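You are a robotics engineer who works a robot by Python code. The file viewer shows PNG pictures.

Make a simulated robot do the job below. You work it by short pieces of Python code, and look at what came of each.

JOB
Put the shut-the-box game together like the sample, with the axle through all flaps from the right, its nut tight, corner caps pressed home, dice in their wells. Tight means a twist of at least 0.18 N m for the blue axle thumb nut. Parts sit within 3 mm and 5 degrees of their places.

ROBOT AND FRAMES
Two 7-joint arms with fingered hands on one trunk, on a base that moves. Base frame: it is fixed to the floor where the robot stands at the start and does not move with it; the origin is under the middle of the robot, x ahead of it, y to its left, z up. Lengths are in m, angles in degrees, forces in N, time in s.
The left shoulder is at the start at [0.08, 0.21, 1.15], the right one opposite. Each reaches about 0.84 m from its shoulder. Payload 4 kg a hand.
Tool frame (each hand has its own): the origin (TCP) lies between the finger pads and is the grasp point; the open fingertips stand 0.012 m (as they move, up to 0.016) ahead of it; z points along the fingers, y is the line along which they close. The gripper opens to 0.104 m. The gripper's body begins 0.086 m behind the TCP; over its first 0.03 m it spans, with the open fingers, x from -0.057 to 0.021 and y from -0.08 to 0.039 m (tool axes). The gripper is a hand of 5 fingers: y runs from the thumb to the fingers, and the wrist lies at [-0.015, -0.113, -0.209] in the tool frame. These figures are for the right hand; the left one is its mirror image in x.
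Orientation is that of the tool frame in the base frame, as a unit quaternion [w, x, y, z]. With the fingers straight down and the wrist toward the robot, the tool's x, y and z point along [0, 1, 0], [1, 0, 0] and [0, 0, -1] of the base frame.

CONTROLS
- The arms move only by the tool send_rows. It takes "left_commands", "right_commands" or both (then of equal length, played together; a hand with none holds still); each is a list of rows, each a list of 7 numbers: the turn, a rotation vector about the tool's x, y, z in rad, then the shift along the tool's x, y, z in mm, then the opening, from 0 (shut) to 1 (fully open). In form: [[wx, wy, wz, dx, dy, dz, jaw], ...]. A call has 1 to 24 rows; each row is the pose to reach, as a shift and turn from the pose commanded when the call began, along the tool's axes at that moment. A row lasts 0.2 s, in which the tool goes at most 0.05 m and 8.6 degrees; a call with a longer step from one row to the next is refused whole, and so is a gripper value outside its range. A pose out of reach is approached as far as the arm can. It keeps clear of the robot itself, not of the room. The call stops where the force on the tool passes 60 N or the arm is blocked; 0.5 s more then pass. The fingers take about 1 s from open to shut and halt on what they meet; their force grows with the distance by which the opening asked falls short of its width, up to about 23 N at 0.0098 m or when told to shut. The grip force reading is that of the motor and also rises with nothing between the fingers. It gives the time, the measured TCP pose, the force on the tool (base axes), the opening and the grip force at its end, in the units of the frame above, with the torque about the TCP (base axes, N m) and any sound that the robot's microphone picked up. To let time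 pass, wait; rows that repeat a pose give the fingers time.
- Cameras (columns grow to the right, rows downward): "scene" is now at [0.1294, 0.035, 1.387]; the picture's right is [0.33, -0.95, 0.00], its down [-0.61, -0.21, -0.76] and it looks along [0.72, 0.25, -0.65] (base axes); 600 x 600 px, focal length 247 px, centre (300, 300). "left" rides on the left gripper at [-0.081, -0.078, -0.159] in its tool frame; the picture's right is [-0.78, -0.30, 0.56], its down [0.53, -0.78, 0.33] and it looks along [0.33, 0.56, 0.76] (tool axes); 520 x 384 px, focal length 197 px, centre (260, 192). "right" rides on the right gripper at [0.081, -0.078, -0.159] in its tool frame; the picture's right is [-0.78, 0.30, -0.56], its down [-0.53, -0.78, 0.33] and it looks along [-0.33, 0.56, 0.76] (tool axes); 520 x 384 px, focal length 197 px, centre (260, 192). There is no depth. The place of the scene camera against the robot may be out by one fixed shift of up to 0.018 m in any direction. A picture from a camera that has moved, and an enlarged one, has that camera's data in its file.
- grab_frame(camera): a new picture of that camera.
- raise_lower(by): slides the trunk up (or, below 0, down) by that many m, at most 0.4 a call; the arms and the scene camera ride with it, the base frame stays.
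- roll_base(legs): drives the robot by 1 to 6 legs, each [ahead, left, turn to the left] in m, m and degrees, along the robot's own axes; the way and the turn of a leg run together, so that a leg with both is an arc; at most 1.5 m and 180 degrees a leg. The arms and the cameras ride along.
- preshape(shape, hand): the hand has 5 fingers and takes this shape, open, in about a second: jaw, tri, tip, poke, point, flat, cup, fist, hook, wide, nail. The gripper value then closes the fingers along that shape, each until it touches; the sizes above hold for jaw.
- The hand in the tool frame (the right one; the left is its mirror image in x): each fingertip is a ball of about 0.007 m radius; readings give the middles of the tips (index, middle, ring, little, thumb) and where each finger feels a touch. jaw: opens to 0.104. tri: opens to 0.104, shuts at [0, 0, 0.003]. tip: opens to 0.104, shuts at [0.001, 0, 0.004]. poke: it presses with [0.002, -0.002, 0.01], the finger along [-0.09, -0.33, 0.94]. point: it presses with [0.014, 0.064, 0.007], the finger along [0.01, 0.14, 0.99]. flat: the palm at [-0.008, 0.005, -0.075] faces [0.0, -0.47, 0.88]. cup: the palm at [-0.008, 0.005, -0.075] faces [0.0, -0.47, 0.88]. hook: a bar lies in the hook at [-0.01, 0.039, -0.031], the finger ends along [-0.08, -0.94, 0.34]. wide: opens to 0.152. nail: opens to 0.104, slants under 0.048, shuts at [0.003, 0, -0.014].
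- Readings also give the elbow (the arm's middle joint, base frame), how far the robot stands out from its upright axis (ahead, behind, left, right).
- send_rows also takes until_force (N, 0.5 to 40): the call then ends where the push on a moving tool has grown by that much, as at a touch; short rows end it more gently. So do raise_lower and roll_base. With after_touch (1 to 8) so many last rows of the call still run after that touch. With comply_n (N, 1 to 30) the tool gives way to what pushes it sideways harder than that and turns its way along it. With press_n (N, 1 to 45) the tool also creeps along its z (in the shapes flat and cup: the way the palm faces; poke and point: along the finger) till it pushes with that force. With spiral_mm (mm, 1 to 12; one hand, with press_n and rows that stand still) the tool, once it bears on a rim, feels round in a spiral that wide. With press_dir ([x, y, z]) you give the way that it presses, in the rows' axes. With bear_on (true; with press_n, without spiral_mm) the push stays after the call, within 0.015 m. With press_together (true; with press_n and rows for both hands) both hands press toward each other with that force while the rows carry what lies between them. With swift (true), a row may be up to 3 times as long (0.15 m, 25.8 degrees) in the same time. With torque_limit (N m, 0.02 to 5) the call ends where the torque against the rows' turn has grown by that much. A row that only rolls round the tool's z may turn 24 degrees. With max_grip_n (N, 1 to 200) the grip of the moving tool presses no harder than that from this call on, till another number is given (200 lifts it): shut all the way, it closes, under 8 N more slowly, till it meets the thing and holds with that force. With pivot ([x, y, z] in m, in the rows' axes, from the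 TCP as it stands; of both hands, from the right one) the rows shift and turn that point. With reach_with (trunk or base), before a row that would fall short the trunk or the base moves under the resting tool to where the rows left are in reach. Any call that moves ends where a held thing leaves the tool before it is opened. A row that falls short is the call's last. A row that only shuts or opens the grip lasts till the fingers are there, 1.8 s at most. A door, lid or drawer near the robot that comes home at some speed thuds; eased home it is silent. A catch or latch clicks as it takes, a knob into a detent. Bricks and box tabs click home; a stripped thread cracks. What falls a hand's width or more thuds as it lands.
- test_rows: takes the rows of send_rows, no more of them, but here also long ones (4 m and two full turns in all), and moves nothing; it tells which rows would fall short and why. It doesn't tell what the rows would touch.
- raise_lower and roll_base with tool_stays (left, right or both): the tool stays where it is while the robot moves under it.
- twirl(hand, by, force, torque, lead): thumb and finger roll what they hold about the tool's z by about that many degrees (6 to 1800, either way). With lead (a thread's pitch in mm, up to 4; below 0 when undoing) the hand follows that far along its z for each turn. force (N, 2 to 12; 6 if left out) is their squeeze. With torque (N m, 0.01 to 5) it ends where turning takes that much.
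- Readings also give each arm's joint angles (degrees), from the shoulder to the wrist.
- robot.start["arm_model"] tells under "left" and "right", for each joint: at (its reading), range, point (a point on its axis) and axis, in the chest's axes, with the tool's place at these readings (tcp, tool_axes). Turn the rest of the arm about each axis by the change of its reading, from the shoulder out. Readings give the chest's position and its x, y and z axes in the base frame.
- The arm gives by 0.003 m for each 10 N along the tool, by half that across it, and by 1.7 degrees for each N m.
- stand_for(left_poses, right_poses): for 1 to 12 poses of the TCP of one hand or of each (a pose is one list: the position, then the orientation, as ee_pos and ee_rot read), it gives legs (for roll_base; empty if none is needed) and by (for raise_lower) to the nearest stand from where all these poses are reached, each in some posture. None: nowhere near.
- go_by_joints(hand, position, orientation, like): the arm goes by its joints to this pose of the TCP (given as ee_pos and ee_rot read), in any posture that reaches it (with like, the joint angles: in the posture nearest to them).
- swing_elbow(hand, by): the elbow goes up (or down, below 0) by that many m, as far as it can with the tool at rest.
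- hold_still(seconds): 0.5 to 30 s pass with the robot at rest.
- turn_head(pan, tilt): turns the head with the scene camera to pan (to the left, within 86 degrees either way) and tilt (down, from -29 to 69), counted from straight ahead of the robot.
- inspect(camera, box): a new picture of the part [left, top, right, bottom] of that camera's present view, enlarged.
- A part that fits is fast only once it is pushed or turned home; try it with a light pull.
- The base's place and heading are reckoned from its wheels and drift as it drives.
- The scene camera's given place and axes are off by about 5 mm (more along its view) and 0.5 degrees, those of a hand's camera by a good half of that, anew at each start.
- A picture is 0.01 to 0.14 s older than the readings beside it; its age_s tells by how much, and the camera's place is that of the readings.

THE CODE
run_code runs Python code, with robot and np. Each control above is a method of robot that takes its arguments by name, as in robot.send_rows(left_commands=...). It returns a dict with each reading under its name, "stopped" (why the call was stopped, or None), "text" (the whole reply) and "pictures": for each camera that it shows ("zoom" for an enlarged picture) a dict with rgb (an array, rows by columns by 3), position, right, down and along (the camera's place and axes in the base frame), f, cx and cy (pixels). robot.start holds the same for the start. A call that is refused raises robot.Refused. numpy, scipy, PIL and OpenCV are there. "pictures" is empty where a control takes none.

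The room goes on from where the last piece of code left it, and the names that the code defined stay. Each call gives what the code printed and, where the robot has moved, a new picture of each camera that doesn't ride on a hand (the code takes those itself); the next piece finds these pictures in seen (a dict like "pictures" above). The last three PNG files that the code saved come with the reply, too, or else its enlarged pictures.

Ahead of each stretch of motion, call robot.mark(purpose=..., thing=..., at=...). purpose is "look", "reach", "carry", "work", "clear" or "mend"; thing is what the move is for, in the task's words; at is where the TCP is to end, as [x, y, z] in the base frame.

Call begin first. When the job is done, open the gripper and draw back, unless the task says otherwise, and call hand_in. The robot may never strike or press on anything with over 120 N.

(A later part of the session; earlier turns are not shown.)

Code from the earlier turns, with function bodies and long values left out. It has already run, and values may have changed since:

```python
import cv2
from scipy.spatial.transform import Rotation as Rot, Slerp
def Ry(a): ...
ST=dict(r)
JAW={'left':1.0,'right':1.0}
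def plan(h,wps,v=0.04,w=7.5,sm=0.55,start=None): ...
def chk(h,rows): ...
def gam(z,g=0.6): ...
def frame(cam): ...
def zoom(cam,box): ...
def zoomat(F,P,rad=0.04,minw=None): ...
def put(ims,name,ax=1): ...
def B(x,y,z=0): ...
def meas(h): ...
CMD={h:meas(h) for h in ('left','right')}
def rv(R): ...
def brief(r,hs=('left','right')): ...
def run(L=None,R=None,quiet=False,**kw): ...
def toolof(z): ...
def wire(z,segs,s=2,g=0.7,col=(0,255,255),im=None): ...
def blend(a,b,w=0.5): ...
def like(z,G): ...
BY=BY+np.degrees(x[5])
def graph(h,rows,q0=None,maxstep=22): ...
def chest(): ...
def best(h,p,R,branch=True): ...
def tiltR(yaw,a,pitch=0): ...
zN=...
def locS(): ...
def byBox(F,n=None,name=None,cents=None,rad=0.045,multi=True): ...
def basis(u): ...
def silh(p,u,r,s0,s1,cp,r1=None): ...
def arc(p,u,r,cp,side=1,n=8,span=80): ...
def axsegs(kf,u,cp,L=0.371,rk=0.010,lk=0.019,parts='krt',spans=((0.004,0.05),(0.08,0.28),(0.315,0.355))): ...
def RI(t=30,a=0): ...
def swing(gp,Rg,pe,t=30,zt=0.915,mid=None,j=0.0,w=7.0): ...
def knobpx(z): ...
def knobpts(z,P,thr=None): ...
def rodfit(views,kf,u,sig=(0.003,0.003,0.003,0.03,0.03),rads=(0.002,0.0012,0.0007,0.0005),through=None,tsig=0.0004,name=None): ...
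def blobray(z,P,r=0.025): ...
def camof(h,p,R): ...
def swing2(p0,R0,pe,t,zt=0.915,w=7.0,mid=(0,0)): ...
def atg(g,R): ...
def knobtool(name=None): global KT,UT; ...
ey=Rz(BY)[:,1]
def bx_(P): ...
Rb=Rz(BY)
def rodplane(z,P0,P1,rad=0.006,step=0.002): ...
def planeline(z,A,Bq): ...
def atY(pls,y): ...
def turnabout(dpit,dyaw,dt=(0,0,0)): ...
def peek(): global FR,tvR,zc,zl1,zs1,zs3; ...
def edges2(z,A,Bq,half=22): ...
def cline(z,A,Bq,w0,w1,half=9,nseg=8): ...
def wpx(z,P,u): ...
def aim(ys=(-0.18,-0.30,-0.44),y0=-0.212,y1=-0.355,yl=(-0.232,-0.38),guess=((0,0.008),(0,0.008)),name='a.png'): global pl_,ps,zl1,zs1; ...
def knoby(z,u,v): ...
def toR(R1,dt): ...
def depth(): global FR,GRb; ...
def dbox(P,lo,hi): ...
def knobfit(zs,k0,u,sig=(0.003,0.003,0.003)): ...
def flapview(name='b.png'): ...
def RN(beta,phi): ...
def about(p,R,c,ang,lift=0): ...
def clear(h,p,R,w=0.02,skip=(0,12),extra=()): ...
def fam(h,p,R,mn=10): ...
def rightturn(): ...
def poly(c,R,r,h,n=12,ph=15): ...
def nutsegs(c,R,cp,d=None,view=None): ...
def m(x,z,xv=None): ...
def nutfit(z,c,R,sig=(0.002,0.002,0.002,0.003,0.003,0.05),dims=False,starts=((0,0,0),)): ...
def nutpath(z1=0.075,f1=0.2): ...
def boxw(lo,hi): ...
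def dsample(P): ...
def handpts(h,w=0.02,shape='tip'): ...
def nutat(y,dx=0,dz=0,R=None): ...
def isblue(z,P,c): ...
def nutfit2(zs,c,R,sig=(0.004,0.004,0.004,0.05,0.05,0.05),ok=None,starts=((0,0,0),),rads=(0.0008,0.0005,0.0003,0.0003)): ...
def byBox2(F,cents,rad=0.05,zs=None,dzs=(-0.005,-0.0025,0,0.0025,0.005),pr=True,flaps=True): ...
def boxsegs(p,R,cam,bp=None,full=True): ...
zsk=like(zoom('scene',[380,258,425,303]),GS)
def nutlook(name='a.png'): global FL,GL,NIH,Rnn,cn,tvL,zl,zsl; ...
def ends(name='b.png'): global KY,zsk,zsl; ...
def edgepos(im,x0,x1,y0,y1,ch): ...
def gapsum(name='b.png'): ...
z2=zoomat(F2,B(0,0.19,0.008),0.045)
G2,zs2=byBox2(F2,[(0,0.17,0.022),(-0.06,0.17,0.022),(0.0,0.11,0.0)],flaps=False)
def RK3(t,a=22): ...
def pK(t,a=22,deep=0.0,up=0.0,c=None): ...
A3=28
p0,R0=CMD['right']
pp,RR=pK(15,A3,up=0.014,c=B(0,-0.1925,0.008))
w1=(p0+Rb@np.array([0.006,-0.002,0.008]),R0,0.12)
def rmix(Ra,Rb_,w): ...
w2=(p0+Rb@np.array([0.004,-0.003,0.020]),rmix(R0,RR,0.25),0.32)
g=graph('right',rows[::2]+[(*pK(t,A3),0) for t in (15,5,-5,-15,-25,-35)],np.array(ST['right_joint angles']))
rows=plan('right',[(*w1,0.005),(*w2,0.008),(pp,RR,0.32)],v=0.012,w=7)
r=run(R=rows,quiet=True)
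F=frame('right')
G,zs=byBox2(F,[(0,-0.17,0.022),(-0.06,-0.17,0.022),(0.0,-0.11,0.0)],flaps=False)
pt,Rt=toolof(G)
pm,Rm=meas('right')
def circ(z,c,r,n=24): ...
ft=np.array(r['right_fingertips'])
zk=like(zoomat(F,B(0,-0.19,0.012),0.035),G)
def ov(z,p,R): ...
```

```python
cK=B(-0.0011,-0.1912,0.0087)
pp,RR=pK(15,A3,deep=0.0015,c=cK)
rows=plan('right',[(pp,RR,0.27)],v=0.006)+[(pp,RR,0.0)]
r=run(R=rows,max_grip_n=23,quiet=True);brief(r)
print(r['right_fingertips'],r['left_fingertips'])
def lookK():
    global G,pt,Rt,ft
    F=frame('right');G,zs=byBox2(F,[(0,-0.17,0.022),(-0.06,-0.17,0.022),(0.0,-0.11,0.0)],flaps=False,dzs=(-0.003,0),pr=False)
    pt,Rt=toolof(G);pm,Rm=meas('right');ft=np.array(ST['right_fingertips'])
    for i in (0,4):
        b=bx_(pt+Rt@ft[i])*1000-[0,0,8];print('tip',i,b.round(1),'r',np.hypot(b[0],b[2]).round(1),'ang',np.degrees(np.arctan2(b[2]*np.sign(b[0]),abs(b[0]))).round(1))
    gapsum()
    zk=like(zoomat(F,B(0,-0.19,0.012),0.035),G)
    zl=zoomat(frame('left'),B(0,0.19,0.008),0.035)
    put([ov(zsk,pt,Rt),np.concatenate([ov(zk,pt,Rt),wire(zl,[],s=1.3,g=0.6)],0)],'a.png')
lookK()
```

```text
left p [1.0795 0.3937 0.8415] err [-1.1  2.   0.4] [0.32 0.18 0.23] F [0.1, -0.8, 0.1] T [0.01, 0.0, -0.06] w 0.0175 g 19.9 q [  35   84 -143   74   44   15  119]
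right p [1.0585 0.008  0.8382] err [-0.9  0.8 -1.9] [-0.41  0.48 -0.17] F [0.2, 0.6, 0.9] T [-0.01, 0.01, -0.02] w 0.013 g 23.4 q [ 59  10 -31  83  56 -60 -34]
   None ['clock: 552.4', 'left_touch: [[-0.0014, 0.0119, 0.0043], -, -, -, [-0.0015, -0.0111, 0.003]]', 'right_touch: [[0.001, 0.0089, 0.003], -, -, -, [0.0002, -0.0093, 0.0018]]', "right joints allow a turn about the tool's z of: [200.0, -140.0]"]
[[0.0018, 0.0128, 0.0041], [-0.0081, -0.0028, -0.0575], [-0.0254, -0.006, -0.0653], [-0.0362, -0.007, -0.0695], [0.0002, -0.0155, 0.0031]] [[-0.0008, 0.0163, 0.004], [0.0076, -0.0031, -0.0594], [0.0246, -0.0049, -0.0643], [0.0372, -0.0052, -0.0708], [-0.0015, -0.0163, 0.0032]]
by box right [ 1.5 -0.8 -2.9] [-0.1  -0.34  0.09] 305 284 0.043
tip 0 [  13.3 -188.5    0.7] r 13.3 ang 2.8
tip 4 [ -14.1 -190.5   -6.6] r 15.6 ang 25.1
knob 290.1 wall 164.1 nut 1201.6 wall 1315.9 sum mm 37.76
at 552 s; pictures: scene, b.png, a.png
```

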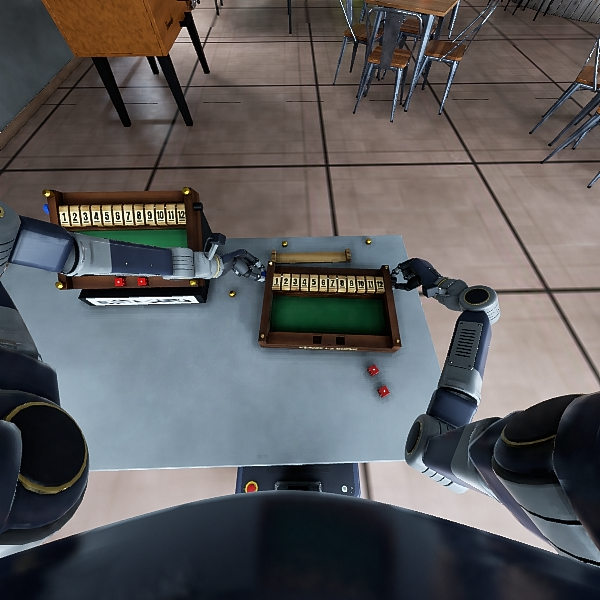

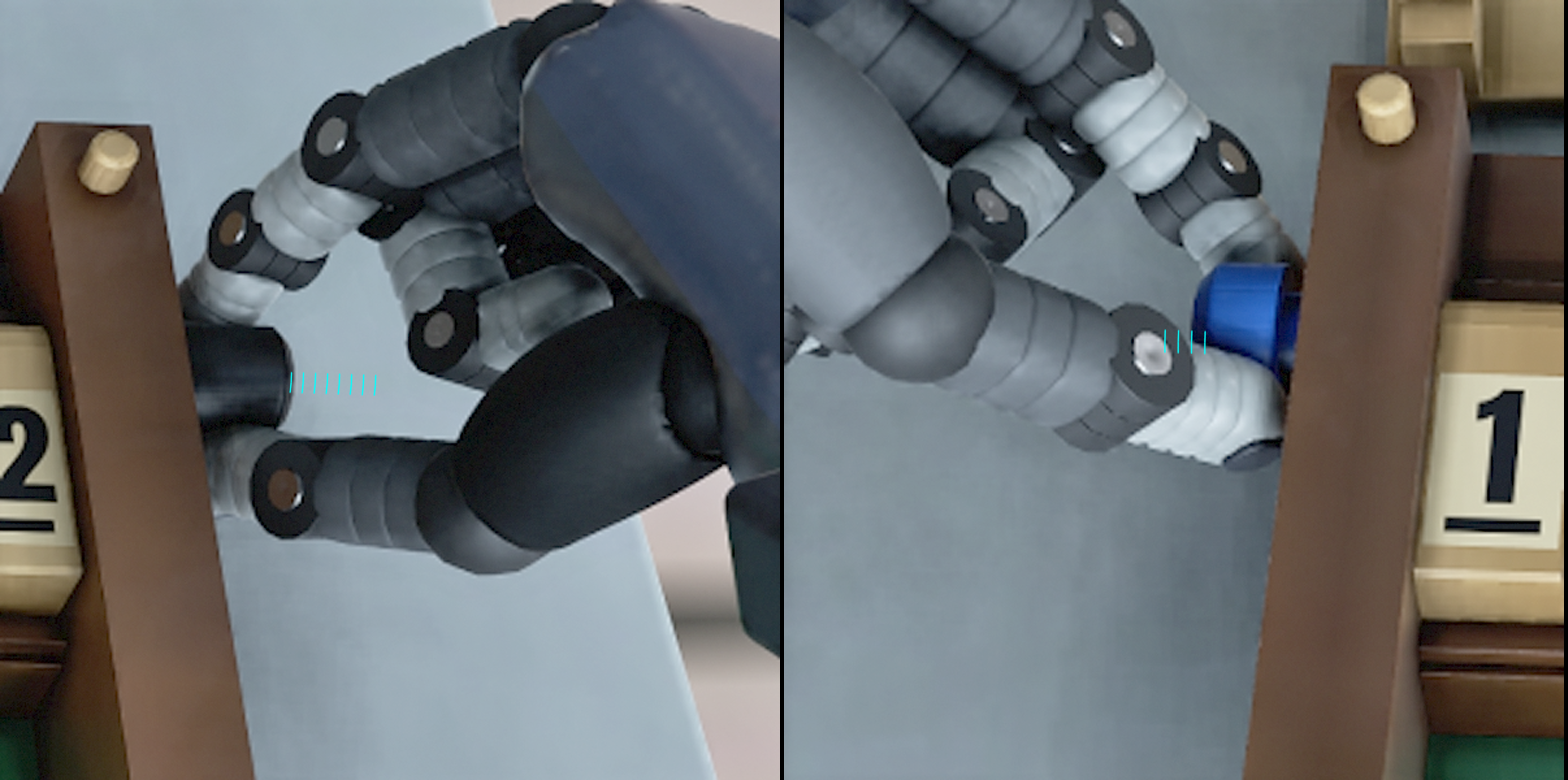

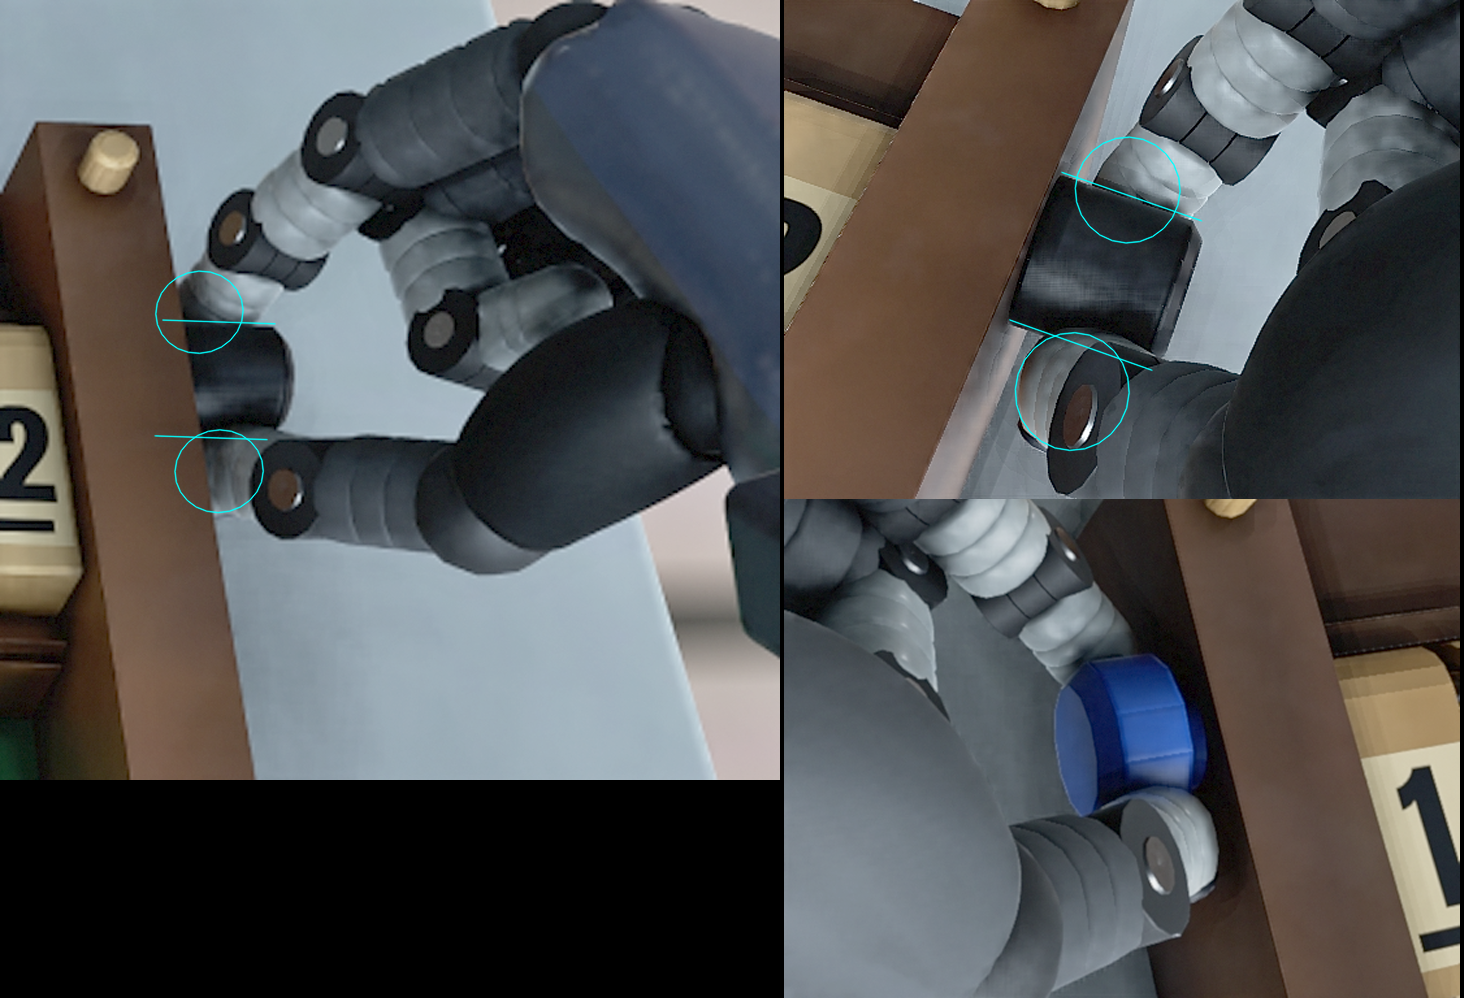

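```python
robot.mark(purpose='work',thing='axle knob and blue thumb nut (tighten)',at=[float(x) for x in CMD['right'][0]])
PK1,RK1=CMD['right'];cA=B(-0.0005,-0.19,0.0098)
def turnK(a0,a1,lim=0.25,st=2.0,hold=2):
    n=int(np.ceil(abs(a1-a0)/st));rows=[(*about(PK1,RK1,cA,t),0.0) for t in np.linspace(a0,a1,n+1)[1:]]
    r=run(R=rows+[rows[-1]]*hold,torque_limit=lim,quiet=True);brief(r)
    p,R=meas('right');t=-rv(Rb.T@R@RK1.T@Rb)[1]
    for h in ('left','right'):
        ph,Rh=meas(h);Fv=np.array(r.get(h+'_mean force',r[h+'_ft_force']));T=np.array(r[h+'_wrist_torque']);c=B(0,bx_(ph)[1],0.009)
        print(h,'twist about axle',round((T+np.cross(ph-c,Fv))@ey,3),'F',Fv,r[h+'_fingertips'][0],r[h+'_fingertips'][4])
    print('turned',t);return r,t
r,t=turnK(0,-18)
lookK()
```

```text
left p [1.0795 0.3936 0.8414] err [-1.1  1.9  0.3] [0.3  0.12 0.08] F [-0.9, -0.7, -0.2] T [-0.03, 0.03, 0.0] w 0.0175 g 20.2 q [  35   84 -143   74   44   15  119]
right p [1.059  0.0094 0.8393] err [-0.5  2.2 -1. ] [-0.08 -0.31 -0.31] F [0.1, 0.7, -3.3] T [-0.03, -0.19, -0.05] w 0.0118 g 22.1 q [ 56  21 -36  80  46 -70 -11]
   None ['clock: 556.6', 'left_mean force: [-0.59, -0.83, -0.02]', 'left_touch: [[-0.0013, 0.0117, 0.0044], -, -, -, [-0.0011, -0.0107, 0.0025]]', 'right_mean force: [0.57, -0.05, -2.7]', 'right_touch: [[0.001, 0.0092, 0.0032], -, -, -, [0.0003, -0.0108, 0.0019]]', "right joints allow a turn about the tool's z of: [160.0, -90.0]"]
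left twist about axle 0.027 F [-0.59 -0.83 -0.02] [-0.0008, 0.0163, 0.004] [-0.0015, -0.0163, 0.0032]
right twist about axle -0.197 F [ 0.57 -0.05 -2.7 ] [0.0012, 0.0119, 0.0044] [-0.0005, -0.0156, 0.0032]
turned -17.690130425676394
by box right [-1.2 -0.6 -0.9] [-0.23 -0.67  0.14] 318 257 0.059
tip 0 [  11.8 -189.    -1.7] r 12.0 ang -8.2
tip 4 [ -15.6 -191.    -0.5] r 15.7 ang 1.8
knob 286.3 wall 163.5 nut 1201.3 wall 1315.7 sum mm 37.24
at 557 s; pictures: scene, b.png, a.png
```

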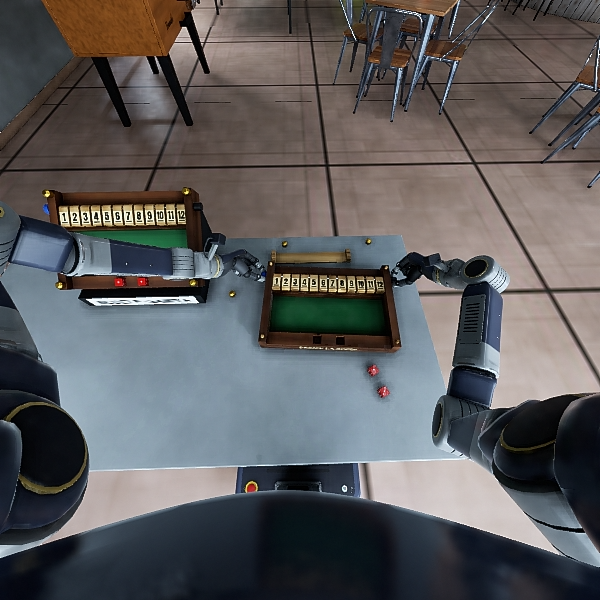

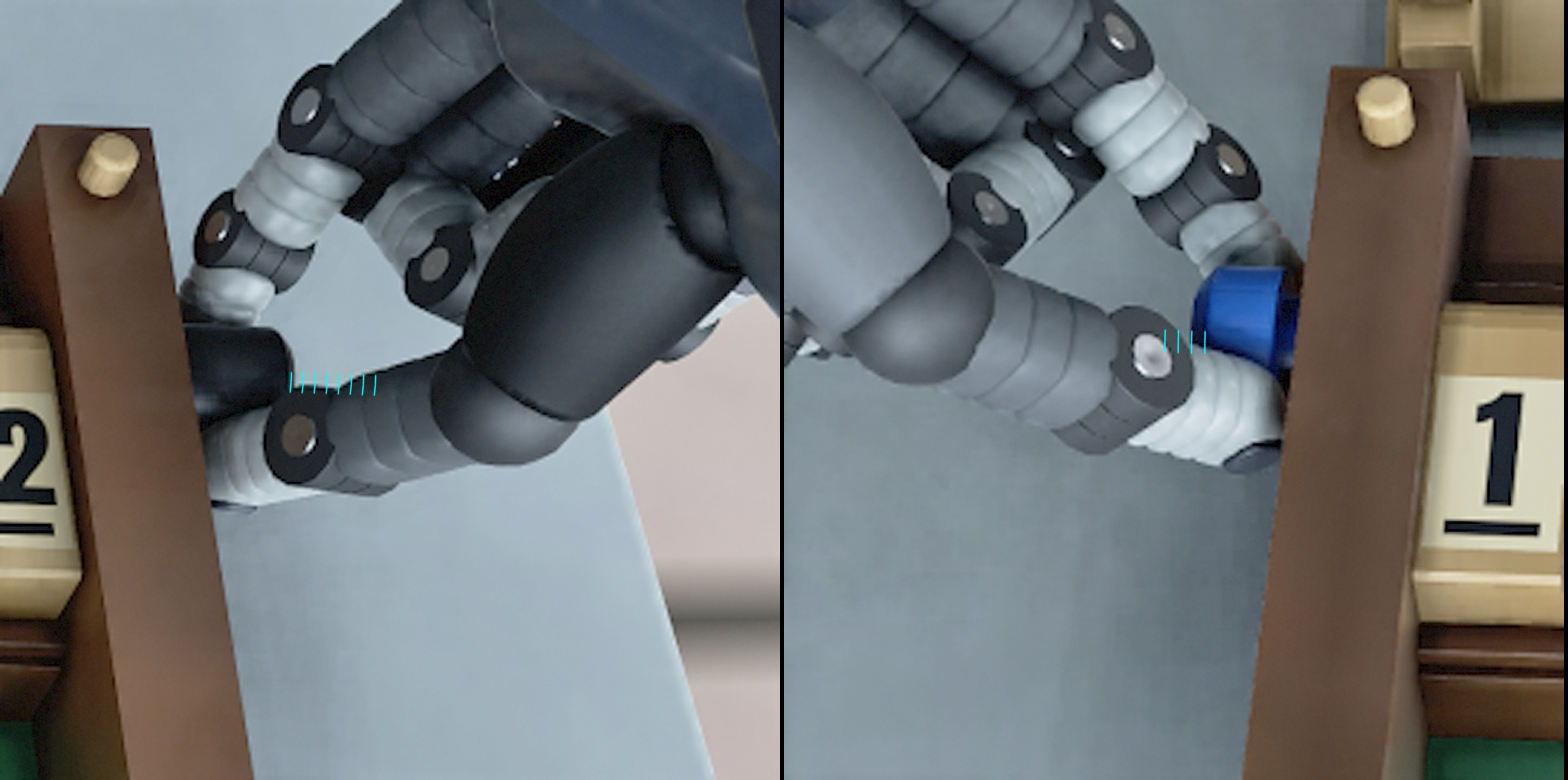

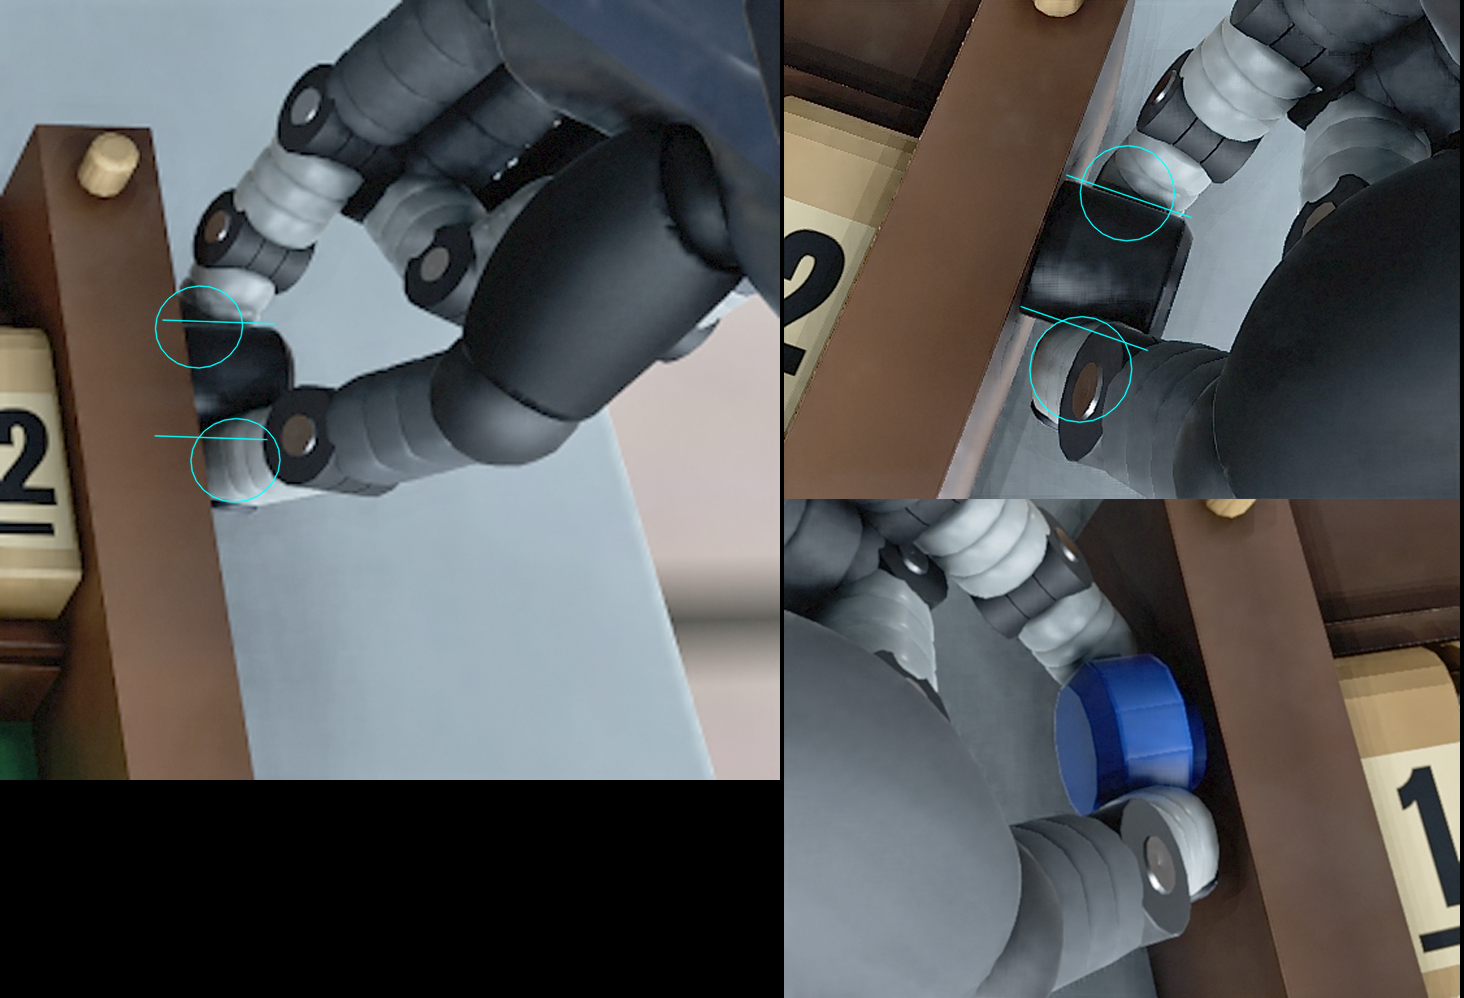

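```python
for ph in (-30,-20,-15,-5,5,15,25):
    pl,Rl=about(*CMD['left'],B(0.0,0.19,0.008),ph+15);print(ph,clear('left',pl,Rl,0.024),chk('left',[(pl,Rl,0)]))
r,t=turnK(-18,-42,lim=0.12)
lookK()
```

```text
-30 {'table': 23, 'box': 10, 'sample': 5, 'peg': 16} every row is in reach
-20 {'table': 28, 'box': 10, 'sample': 11, 'peg': 16} every row is in reach
-15 {'table': 28, 'box': 10, 'sample': 12, 'peg': 16} every row is in reach
-5 {'table': 29, 'box': 10, 'sample': 2, 'peg': 16} every row is in reach
5 {'table': 29, 'box': 10, 'sample': -1, 'peg': 16} every row is in reach
15 {'table': 30, 'box': 10, 'sample': 0, 'peg': 16} every row is in reach
25 {'table': 24, 'box': 10, 'sample': 10, 'peg': 16} every row is in reach
left p [1.0796 0.3934 0.8415] err [-1.   1.7  0.4] [0.23 0.04 0.13] F [-0.2, 0.2, 0.2] T [0.01, -0.03, 0.01] w 0.0174 g 19.9 q [  35   84 -143   74   44   15  119]
right p [1.058  0.0076 0.8406] err [-1.7  0.4 -0.1] [-0.49 -0.02 -0.15] F [2.3, -2.1, 0.5] T [0.0, -0.14, 0.03] w 0.0118 g 23.1 q [ 45  38 -38  64  46 -86   6]
   None ['clock: 559.5', 'left_mean force: [-0.53, -0.33, 0.0]', 'left_touch: [[-0.0014, 0.0123, 0.0044], -, -, -, [-0.0009, -0.0107, 0.0027]]', 'right_mean force: [1.72, -1.89, 0.33]', 'right_touch: [[0.0016, 0.0096, 0.0043], -, -, -, [0.0008, -0.0096, 0.0025]]', "right joints allow a turn about the tool's z of: [100.0, -60.0]"]
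left twist about axle -0.031 F [-0.53 -0.33  0.  ] [-0.0008, 0.0163, 0.004] [-0.0015, -0.0163, 0.0032]
right twist about axle -0.136 F [ 1.72 -1.89  0.33] [0.0013, 0.0142, 0.0044] [0.0016, -0.0146, 0.0036]
turned -41.95080459088977
by box right [ 1.8 -0.9  5.6] [-0.15 -0.1   0.25] 167 148 0.055
tip 0 [  10.9 -190.9   -1.4] r 11.0 ang -7.4
tip 4 [ -14.4 -190.9   12.3] r 18.9 ang -40.4
knob 294.4 wall 161.8 nut 1199.0 wall 1313.6 sum mm 38.88
at 560 s; pictures: scene, b.png, a.png
```

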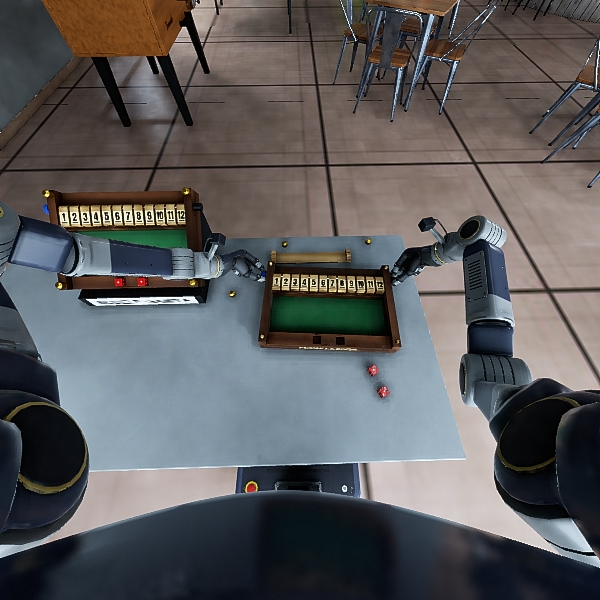

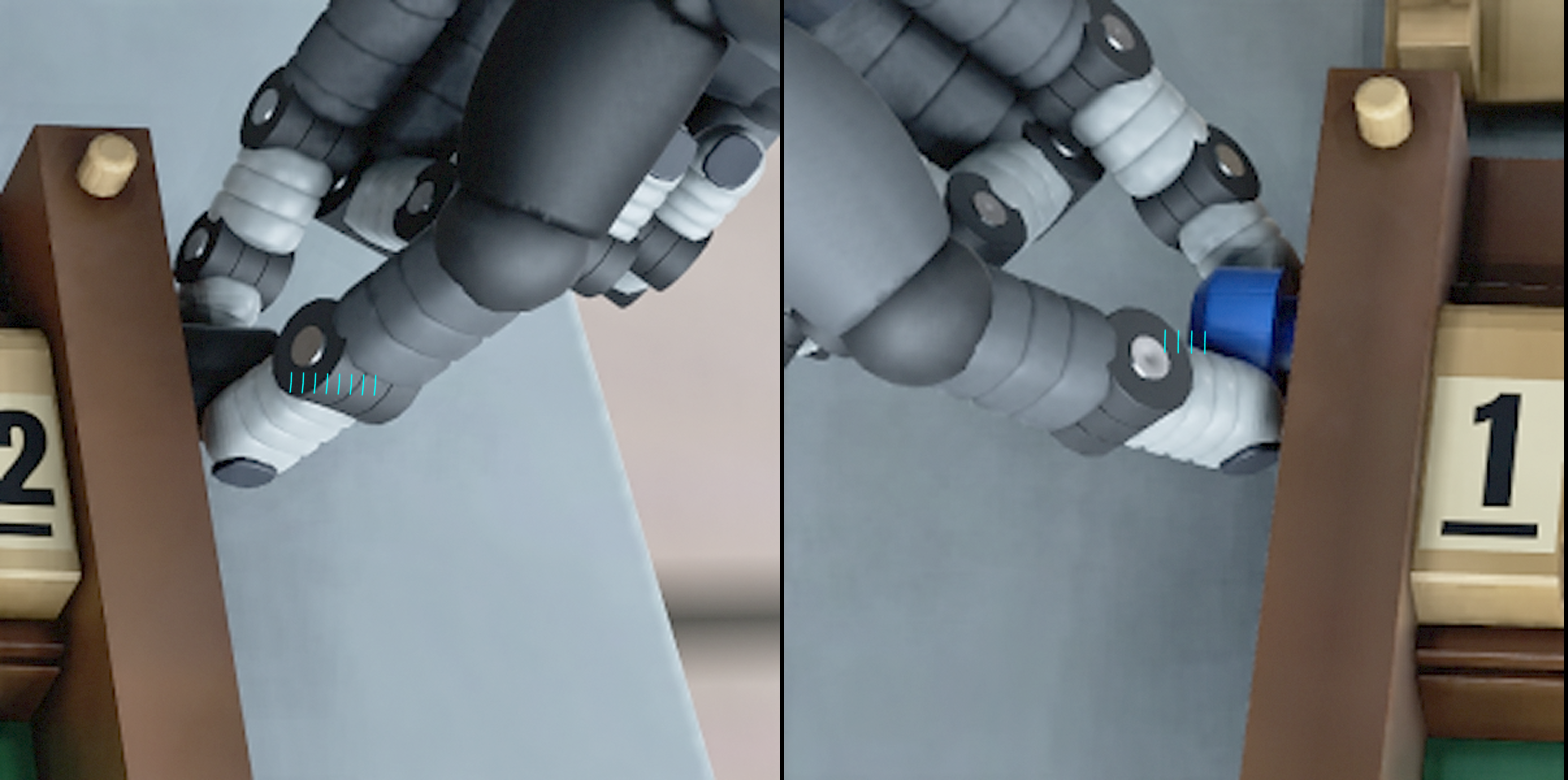

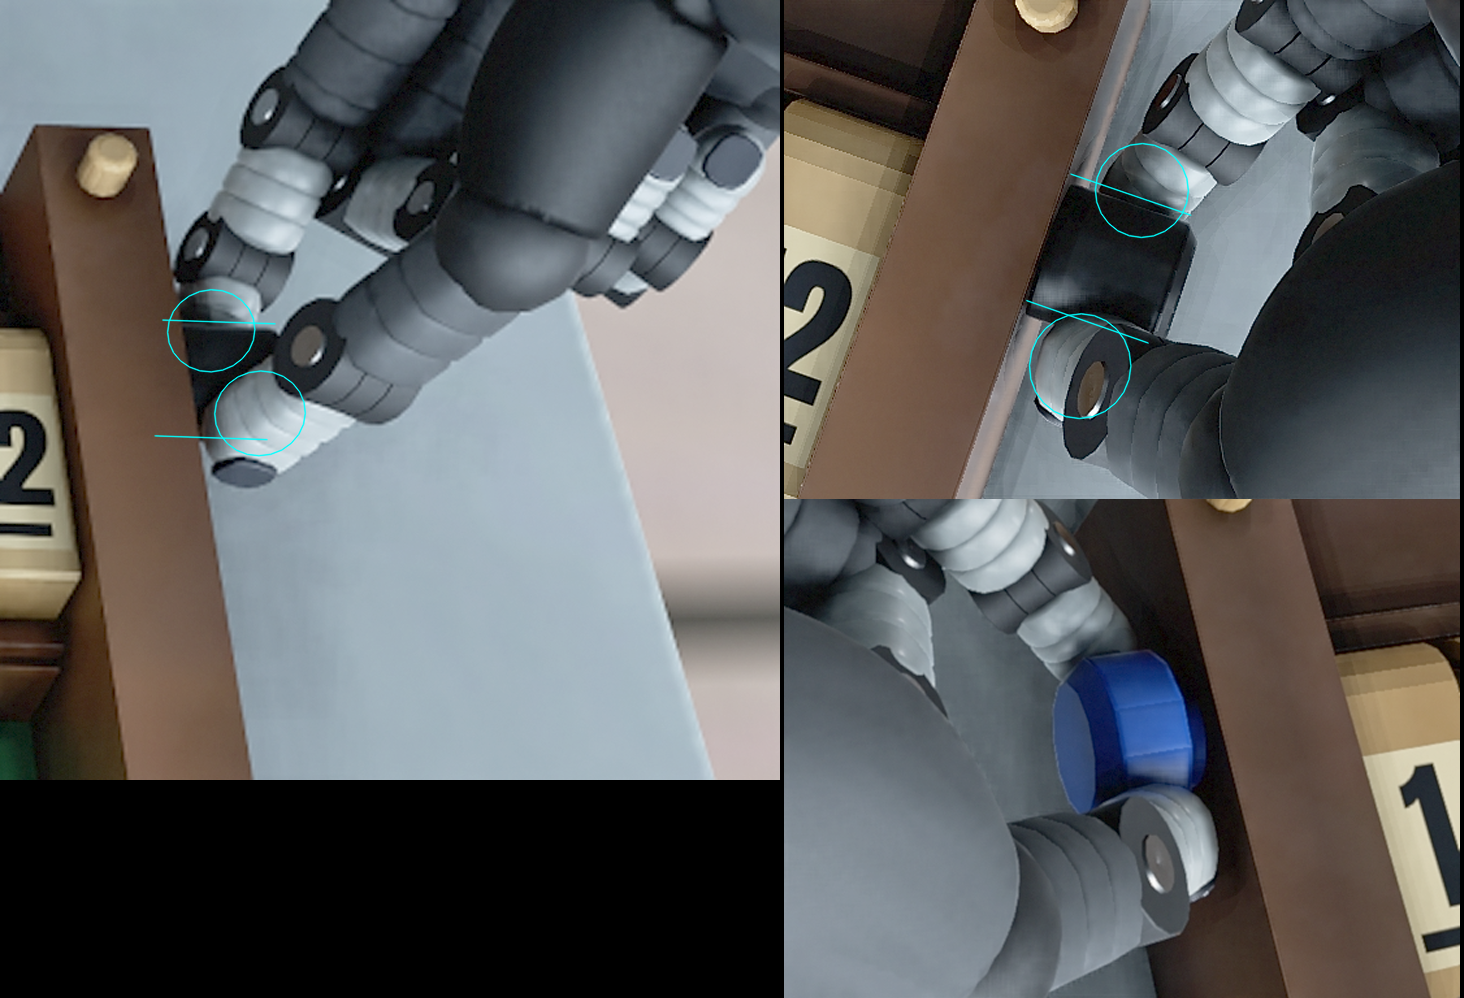

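```python
import os,glob
print(os.getcwd(),sorted(glob.glob('*.png'),key=os.path.getmtime)[-30:])
for i in range(3):
    F2=frame('left');print(F2.keys())
```

```text
/workdir/runs/start0 ['c.png', 'b.png', 'a.png']
dict_keys(['position', 'right', 'down', 'along', 'f', 'cx', 'cy', 'age_s', 'rgb', 'cam', 'R0', 'p0'])
dict_keys(['position', 'right', 'down', 'along', 'f', 'cx', 'cy', 'age_s', 'rgb', 'cam', 'R0', 'p0'])
dict_keys(['position', 'right', 'down', 'along', 'f', 'cx', 'cy', 'age_s', 'rgb', 'cam', 'R0', 'p0'])
at 560 s; pictures: none, as the robot has not moved
```

```python
F2=frame('left');z3=zoomat(F2,B(0,0.19,0.008),0.045)
def crop(z,x0,y0,x1,y1,s=4,g=0.5): return cv2.resize(gam(z,g)[y0:y1,x0:x1],None,fx=s,fy=s,interpolation=cv2.INTER_CUBIC)
put([crop(z2,190,100,350,270),crop(z3,190,100,350,270)],'a.png')
zq=zoom('scene',[25,190,75,240]);zr=zoom('scene',[180,185,225,230])
put([gam(zq,0.6),gam(zr,0.6)],'b.png')
```

```text
at 560 s; pictures: a.png, b.png
```

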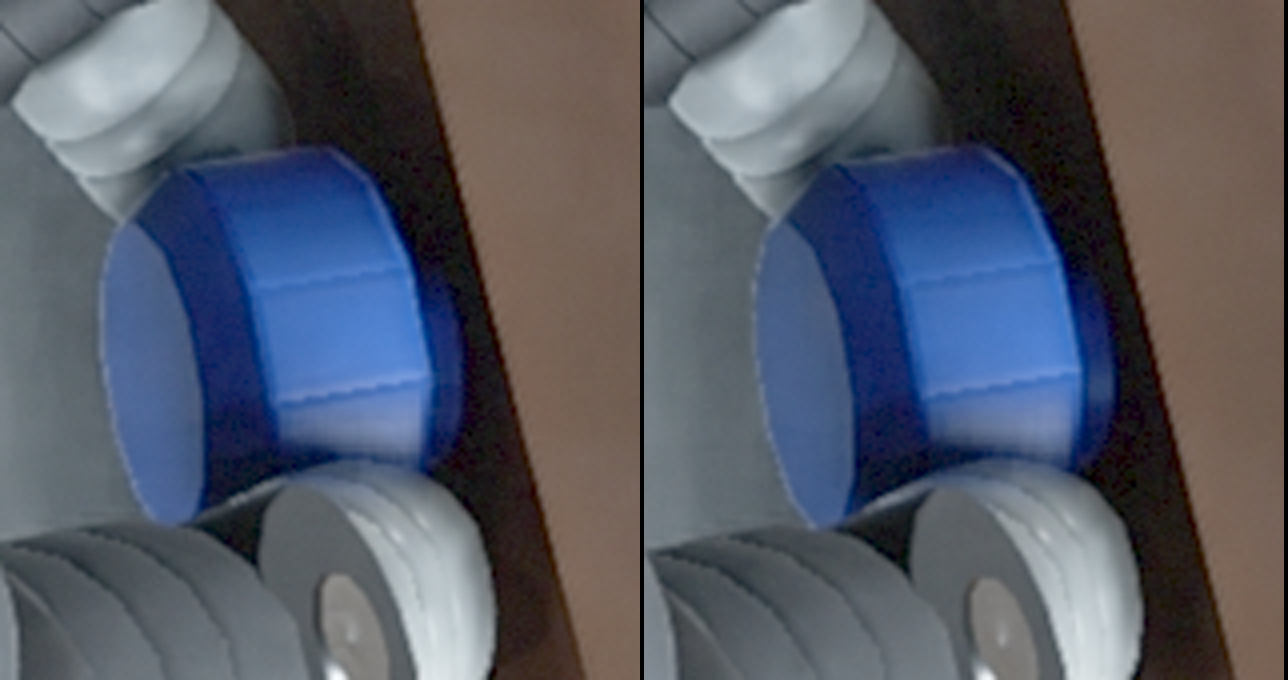

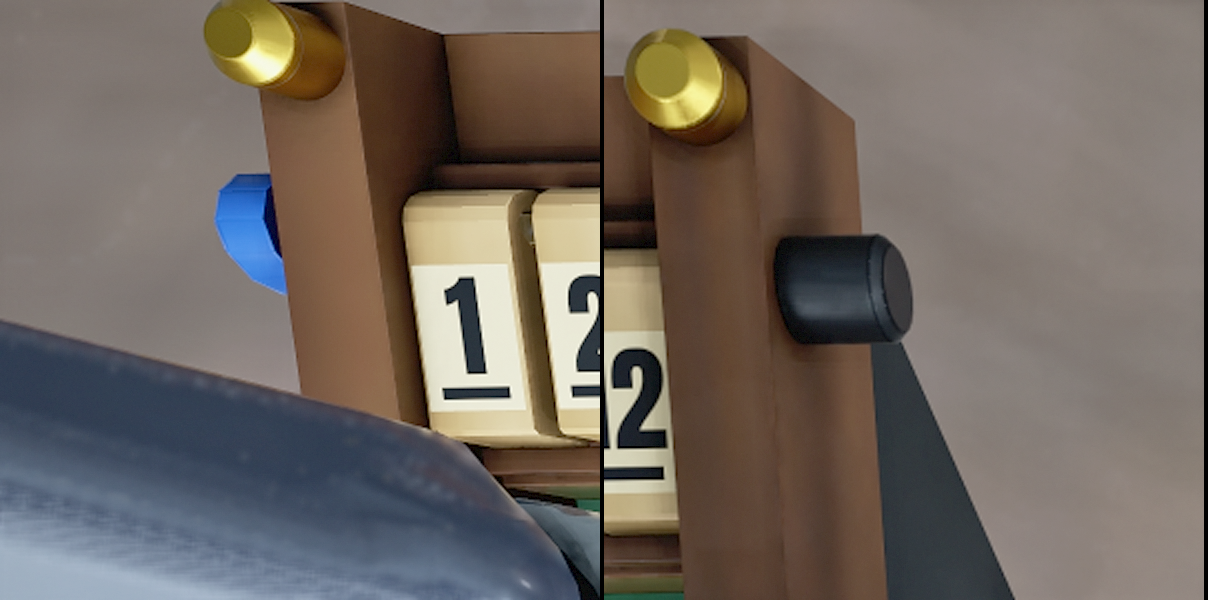

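```python
def RL3(ph,be): return Rb@Ry(-ph)@Rb.T@tiltR(BY,-(90-be),0)
print(rv(RL3(-15,44)@CMD['left'][1].T))
pl0,Rl0=CMD['left'];cN=pl0+Rl0@np.array([-0.001,0,0.0036]);print('cN',bx_(cN)*1000)
def pN(ph,be,deep=0.0,c=None):
    R=RL3(ph,be);c=cN if c is None else c;dn=Rb@Ry(-ph)@np.array([0,0,-1.])
    return c+dn*deep-R@np.array([-0.001,0,0.0036]),R
for be in (55,62,70):
  for ph in (-40,-30,-15,0,10,20,30):
    pp,RR=pN(ph,be);print(be,ph,clear('left',pp,RR,0.024),chk('left',[(pp,RR,0.3)])[:60],best('left',pp,RR,False))
```

```text
[ 1.9361  0.0008 -1.6891]
cN [ -1.4581 189.119    9.2753]
55 -40 {'table': 18, 'box': 7, 'sample': 21, 'peg': 13} left hand would fall short: row 1 (row 1: joint 3, 7 at its  (51, array([ 33,  63, -90,  53,  95, -63,  34]))
55 -30 {'table': 24, 'box': 7, 'sample': 30, 'peg': 13} left hand would fall short: row 1 (row 1: joint 3, 7 at its  (57, array([ 40,  59, -90,  64,  85, -56,  36]))
55 -15 {'box': 7, 'peg': 13} every row is in reach (59, array([ 48,  41, -77,  76,  60, -55,  30]))
55 0 {'box': 7, 'peg': 13} every row is in reach (59, array([ 48,  18, -55,  83,  45, -54,   8]))
55 10 {'box': 7, 'peg': 13} every row is in reach (62, array([ 28,   7, -25,  85,  46, -50, -12]))
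55 20 {'box': 9, 'peg': 13} every row is in reach (62, array([ -4,   2,  10,  85,  57, -43, -31]))
55 30 {'table': 25, 'box': 9, 'peg': 15} every row is in reach (65, array([  3,  -1,   4,  82,  77, -37, -54]))
62 -40 {'table': 19, 'box': 6, 'peg': 12} left hand would fall short: row 1 (row 1: joint 3, 7 at its  (50, array([ 29,  67, -96,  52,  98, -63,  34]))
62 -30 {'table': 24, 'box': 6, 'peg': 12} left hand would fall short: row 1 (row 1: joint 3, 7 at its  (55, array([ 36,  62, -92,  64,  82, -58,  38]))
62 -15 {'box': 6, 'peg': 12} every row is in reach (60, array([ 46,  47, -83,  78,  57, -55,  37]))
62 0 {'box': 6, 'peg': 12} every row is in reach (60, array([ 47,  20, -60,  86,  36, -55,  15]))
62 10 {'box': 6, 'peg': 12} every row is in reach (58, array([ 10,   6,  -9,  89,  34, -50,  -7]))
62 20 {'box': 7, 'peg': 12} every row is in reach (42, array([ 65,   1, -64,  89,  44, -38, -20]))
62 30 {'table': 26, 'box': 7, 'peg': 14} every row is in reach (61, array([-18,  -4,  19,  86,  65, -28, -45]))
70 -40 {'table': 19, 'box': 4, 'peg': 10} left hand would fall short: row 1 (row 1: joint 3, 7 at its  (49, array([ 24,  70, -98,  51,  95, -66,  34]))
70 -30 {'table': 25, 'box': 4, 'peg': 10} left hand would fall short: row 1 (row 1: joint 3, 7 at its  (54, array([ 32,  65, -93,  64,  78, -61,  40]))
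70 -15 {'box': 4, 'peg': 10} left hand would fall short: row 1 (row 1: joint 3, 7 at its  (59, array([ 42,  53, -88,  79,  53, -56,  44]))
70 0 {'box': 4, 'peg': 10} every row is in reach (59, array([ 48,  25, -69,  88,  27, -56,  26]))
70 10 {'box': 5, 'peg': 10} every row is in reach (55, array([-18,   6,  16,  92,  20, -51,  -2]))
70 20 {'box': 6, 'peg': 11} every row is in reach (38, array([  68,   37, -109,   92,   -2,  -26,   66]))
70 30 {'table': 26, 'box': 6, 'peg': 13} every row is in reach (57, array([ 16,  -5, -18,  90,  44, -23, -31]))
at 560 s; pictures: scene
```

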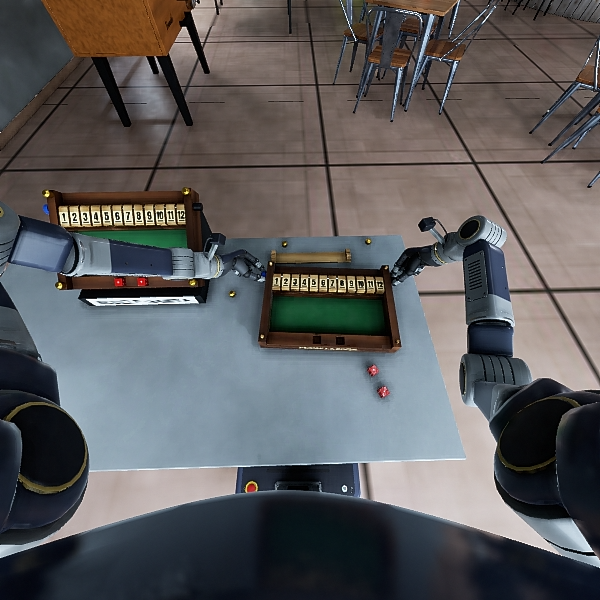

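```python
BE=58
cN=B(-0.0015,0.1893,0.0093)
pp,RR=pN(-15,BE,deep=0.001)
rows=[(pl0,Rl0,0.27)]+plan('left',[(pp,RR,0.27)],v=0.01,w=5,start=(pl0,Rl0,0.27))+[(pp,RR,0.0)]
seq=rows+[(*pN(ph,BE,deep=0.001),0) for ph in (-10,-5,0,5,10,15,20,25)]
print(len(rows),chk('left',seq))
g=graph('left',seq,np.array(ST['left_joint angles']));print(None if g is None else (g[0],g[1][[0,len(rows)-1,-5,-1]].round()))
robot.mark(purpose='work',thing='blue axle thumb nut (tighten)',at=[float(x) for x in pp])
r=run(L=rows,max_grip_n=23,quiet=True);brief(r);print(r['left_fingertips'],r['left_elbow'])
def lookN(name='a.png'):
    global G2,zN
    F=frame('left');G2,zs=byBox2(F,[(0,0.17,0.022),(-0.06,0.17,0.022),(0.0,0.11,0.0)],flaps=False,dzs=(-0.0025,0,0.0025),pr=False)
    pt,Rt=toolof(G2);ft=np.array(ST['left_fingertips'])
    for i in (0,4):
        b=bx_(pt+Rt@ft[i])*1000-[0,0,8];print('tip',i,b.round(1),'r',np.hypot(b[0],b[2]).round(1),'ang',np.degrees(np.arctan2(b[2]*np.sign(b[0]),abs(b[0]))).round(1))
    zN=like(zoomat(F,B(0,0.19,0.008),0.025),G2);zs_=zoom('scene',[240,258,280,298])
    put([wire(zN,[],s=1.6,g=0.5),gam(zs_,0.55)],name);return zN
zN0=lookN()
```

```text
7 every row is in reach
None
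left p [1.082  0.3931 0.8401] err [ 1.4  1.8 -0.9] [0.33 0.42 0.23] F [0.1, 0.6, 0.2] T [0.0, 0.01, 0.07] w 0.0161 g 22.5 q [  26   93 -147   78   10    5  155]
right p [1.058  0.0077 0.8405] err [-1.7  0.5 -0.2] [-0.52  0.02  0.04] F [0.0, -2.9, 0.3] T [0.02, -0.11, 0.03] w 0.0119 g 22.9 q [ 45  38 -38  64  46 -86   6]
   None ['clock: 563.0', 'left_touch: [[-0.0017, 0.0134, 0.004], -, -, -, [0.0006, -0.0116, 0.002]]', 'right_touch: [[0.0008, 0.0098, 0.004], -, -, -, [0.0013, -0.0103, 0.0034]]', "left joints allow a turn about the tool's z of: [90.0, 0.0]"]
[[-0.0008, 0.0163, 0.004], [0.0082, -0.0033, -0.0531], [0.0244, -0.007, -0.0612], [0.0352, -0.0081, -0.0669], [-0.0001, -0.0154, 0.0028]] [0.8988, 0.647, 1.2825]
by box left [-0.1 -1.2 -3. ] [-0.06  0.22  0.32] 277 237 0.049
tip 0 [ 14.2 189.9  -6.8] r 15.8 ang -25.4
tip 4 [-16.1 190.9   2.3] r 16.3 ang -8.3
at 563 s; pictures: scene, a.png
```

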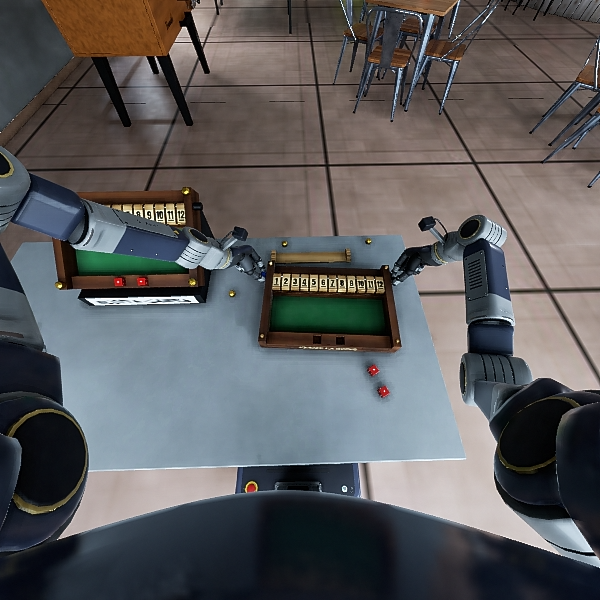

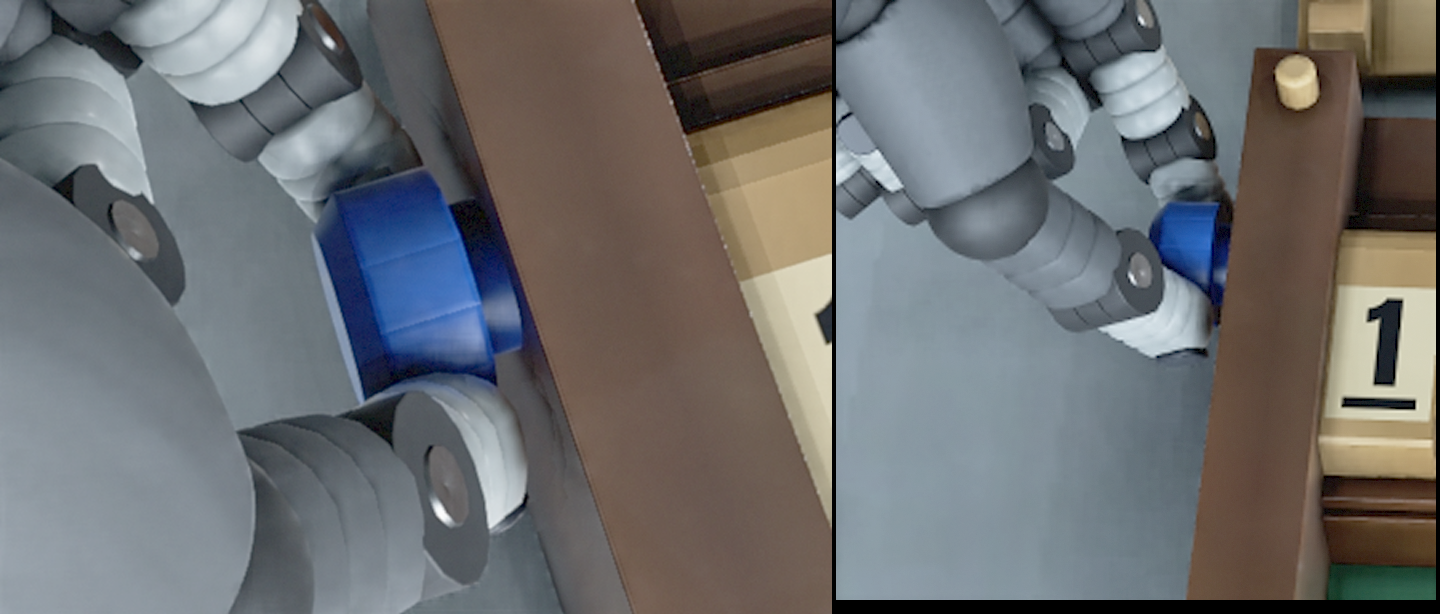

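```python
PN1,RN1=CMD['left'];cB=B(-0.0005,0.19,0.0096)
def twist(r):
    for h in ('left','right'):
        ph,Rh=meas(h);Fv=np.array(r.get(h+'_mean force',r[h+'_ft_force']));T=np.array(r[h+'_wrist_torque']);c=B(0,bx_(ph)[1],0.009)
        print(h,'twist about axle',round((T+np.cross(ph-c,Fv))@ey,3),'F',Fv,r[h+'_fingertips'][0],r[h+'_fingertips'][4])
def turnN(a0,a1,lim=0.3,st=2.0,hold=1,go=True):
    n=int(np.ceil(abs(a1-a0)/st));rows=[(*about(PN1,RN1,cB,t),0.0) for t in np.linspace(a0,a1,n+1)[1:]]
    c=chk('left',rows);print(c)
    if not go or 'every row' not in c: return None,None
    r=run(L=rows+[rows[-1]]*hold,torque_limit=lim,quiet=True);brief(r)
    p,R=meas('left');t=-rv(Rb.T@R@RN1.T@Rb)[1];twist(r);print('turned',t);return r,t
r,t=turnN(0,20)
zN1=lookN()
```

```text
every row is in reach
left p [1.0796 0.3928 0.8397] err [-0.6  1.5 -1. ] [0.43 0.42 0.13] F [-0.8, 2.7, 0.7] T [0.02, 0.16, 0.04] w 0.016 g 22.5 q [  46   74 -129   86   -9  -14  134]
right p [1.058  0.0077 0.8405] err [-1.7  0.5 -0.2] [-0.45 -0.06  0.  ] F [0.4, -2.8, 0.5] T [0.02, -0.08, 0.02] w 0.0119 g 22.9 q [ 45  38 -38  63  46 -86   6]
   None ['clock: 565.8', 'left_touch: [[-0.001, 0.0134, 0.004], -, -, -, [-0.0005, -0.0112, 0.0034]]', 'right_touch: [[0.0004, 0.0102, 0.004], -, -, -, [0.0013, -0.0106, 0.0028]]', "left joints allow a turn about the tool's z of: [340.0, -180.0]"]
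left twist about axle 0.162 F [-0.8  2.7  0.7] [-0.0008, 0.0163, 0.004] [-0.0007, -0.016, 0.0034]
right twist about axle -0.077 F [ 0.4 -2.8  0.5] [0.001, 0.0131, 0.0046] [0.0005, -0.0155, 0.0018]
turned 19.557403653893946
by box left [-1.1  0.1 -0.8] [-0.14 -0.12  0.27] 335 267 0.065
tip 0 [ 14.5 190.1   0. ] r 14.5 ang 0.1
tip 4 [-17.7 190.3  -2.2] r 17.8 ang 7.2
at 566 s; pictures: scene, a.png
```

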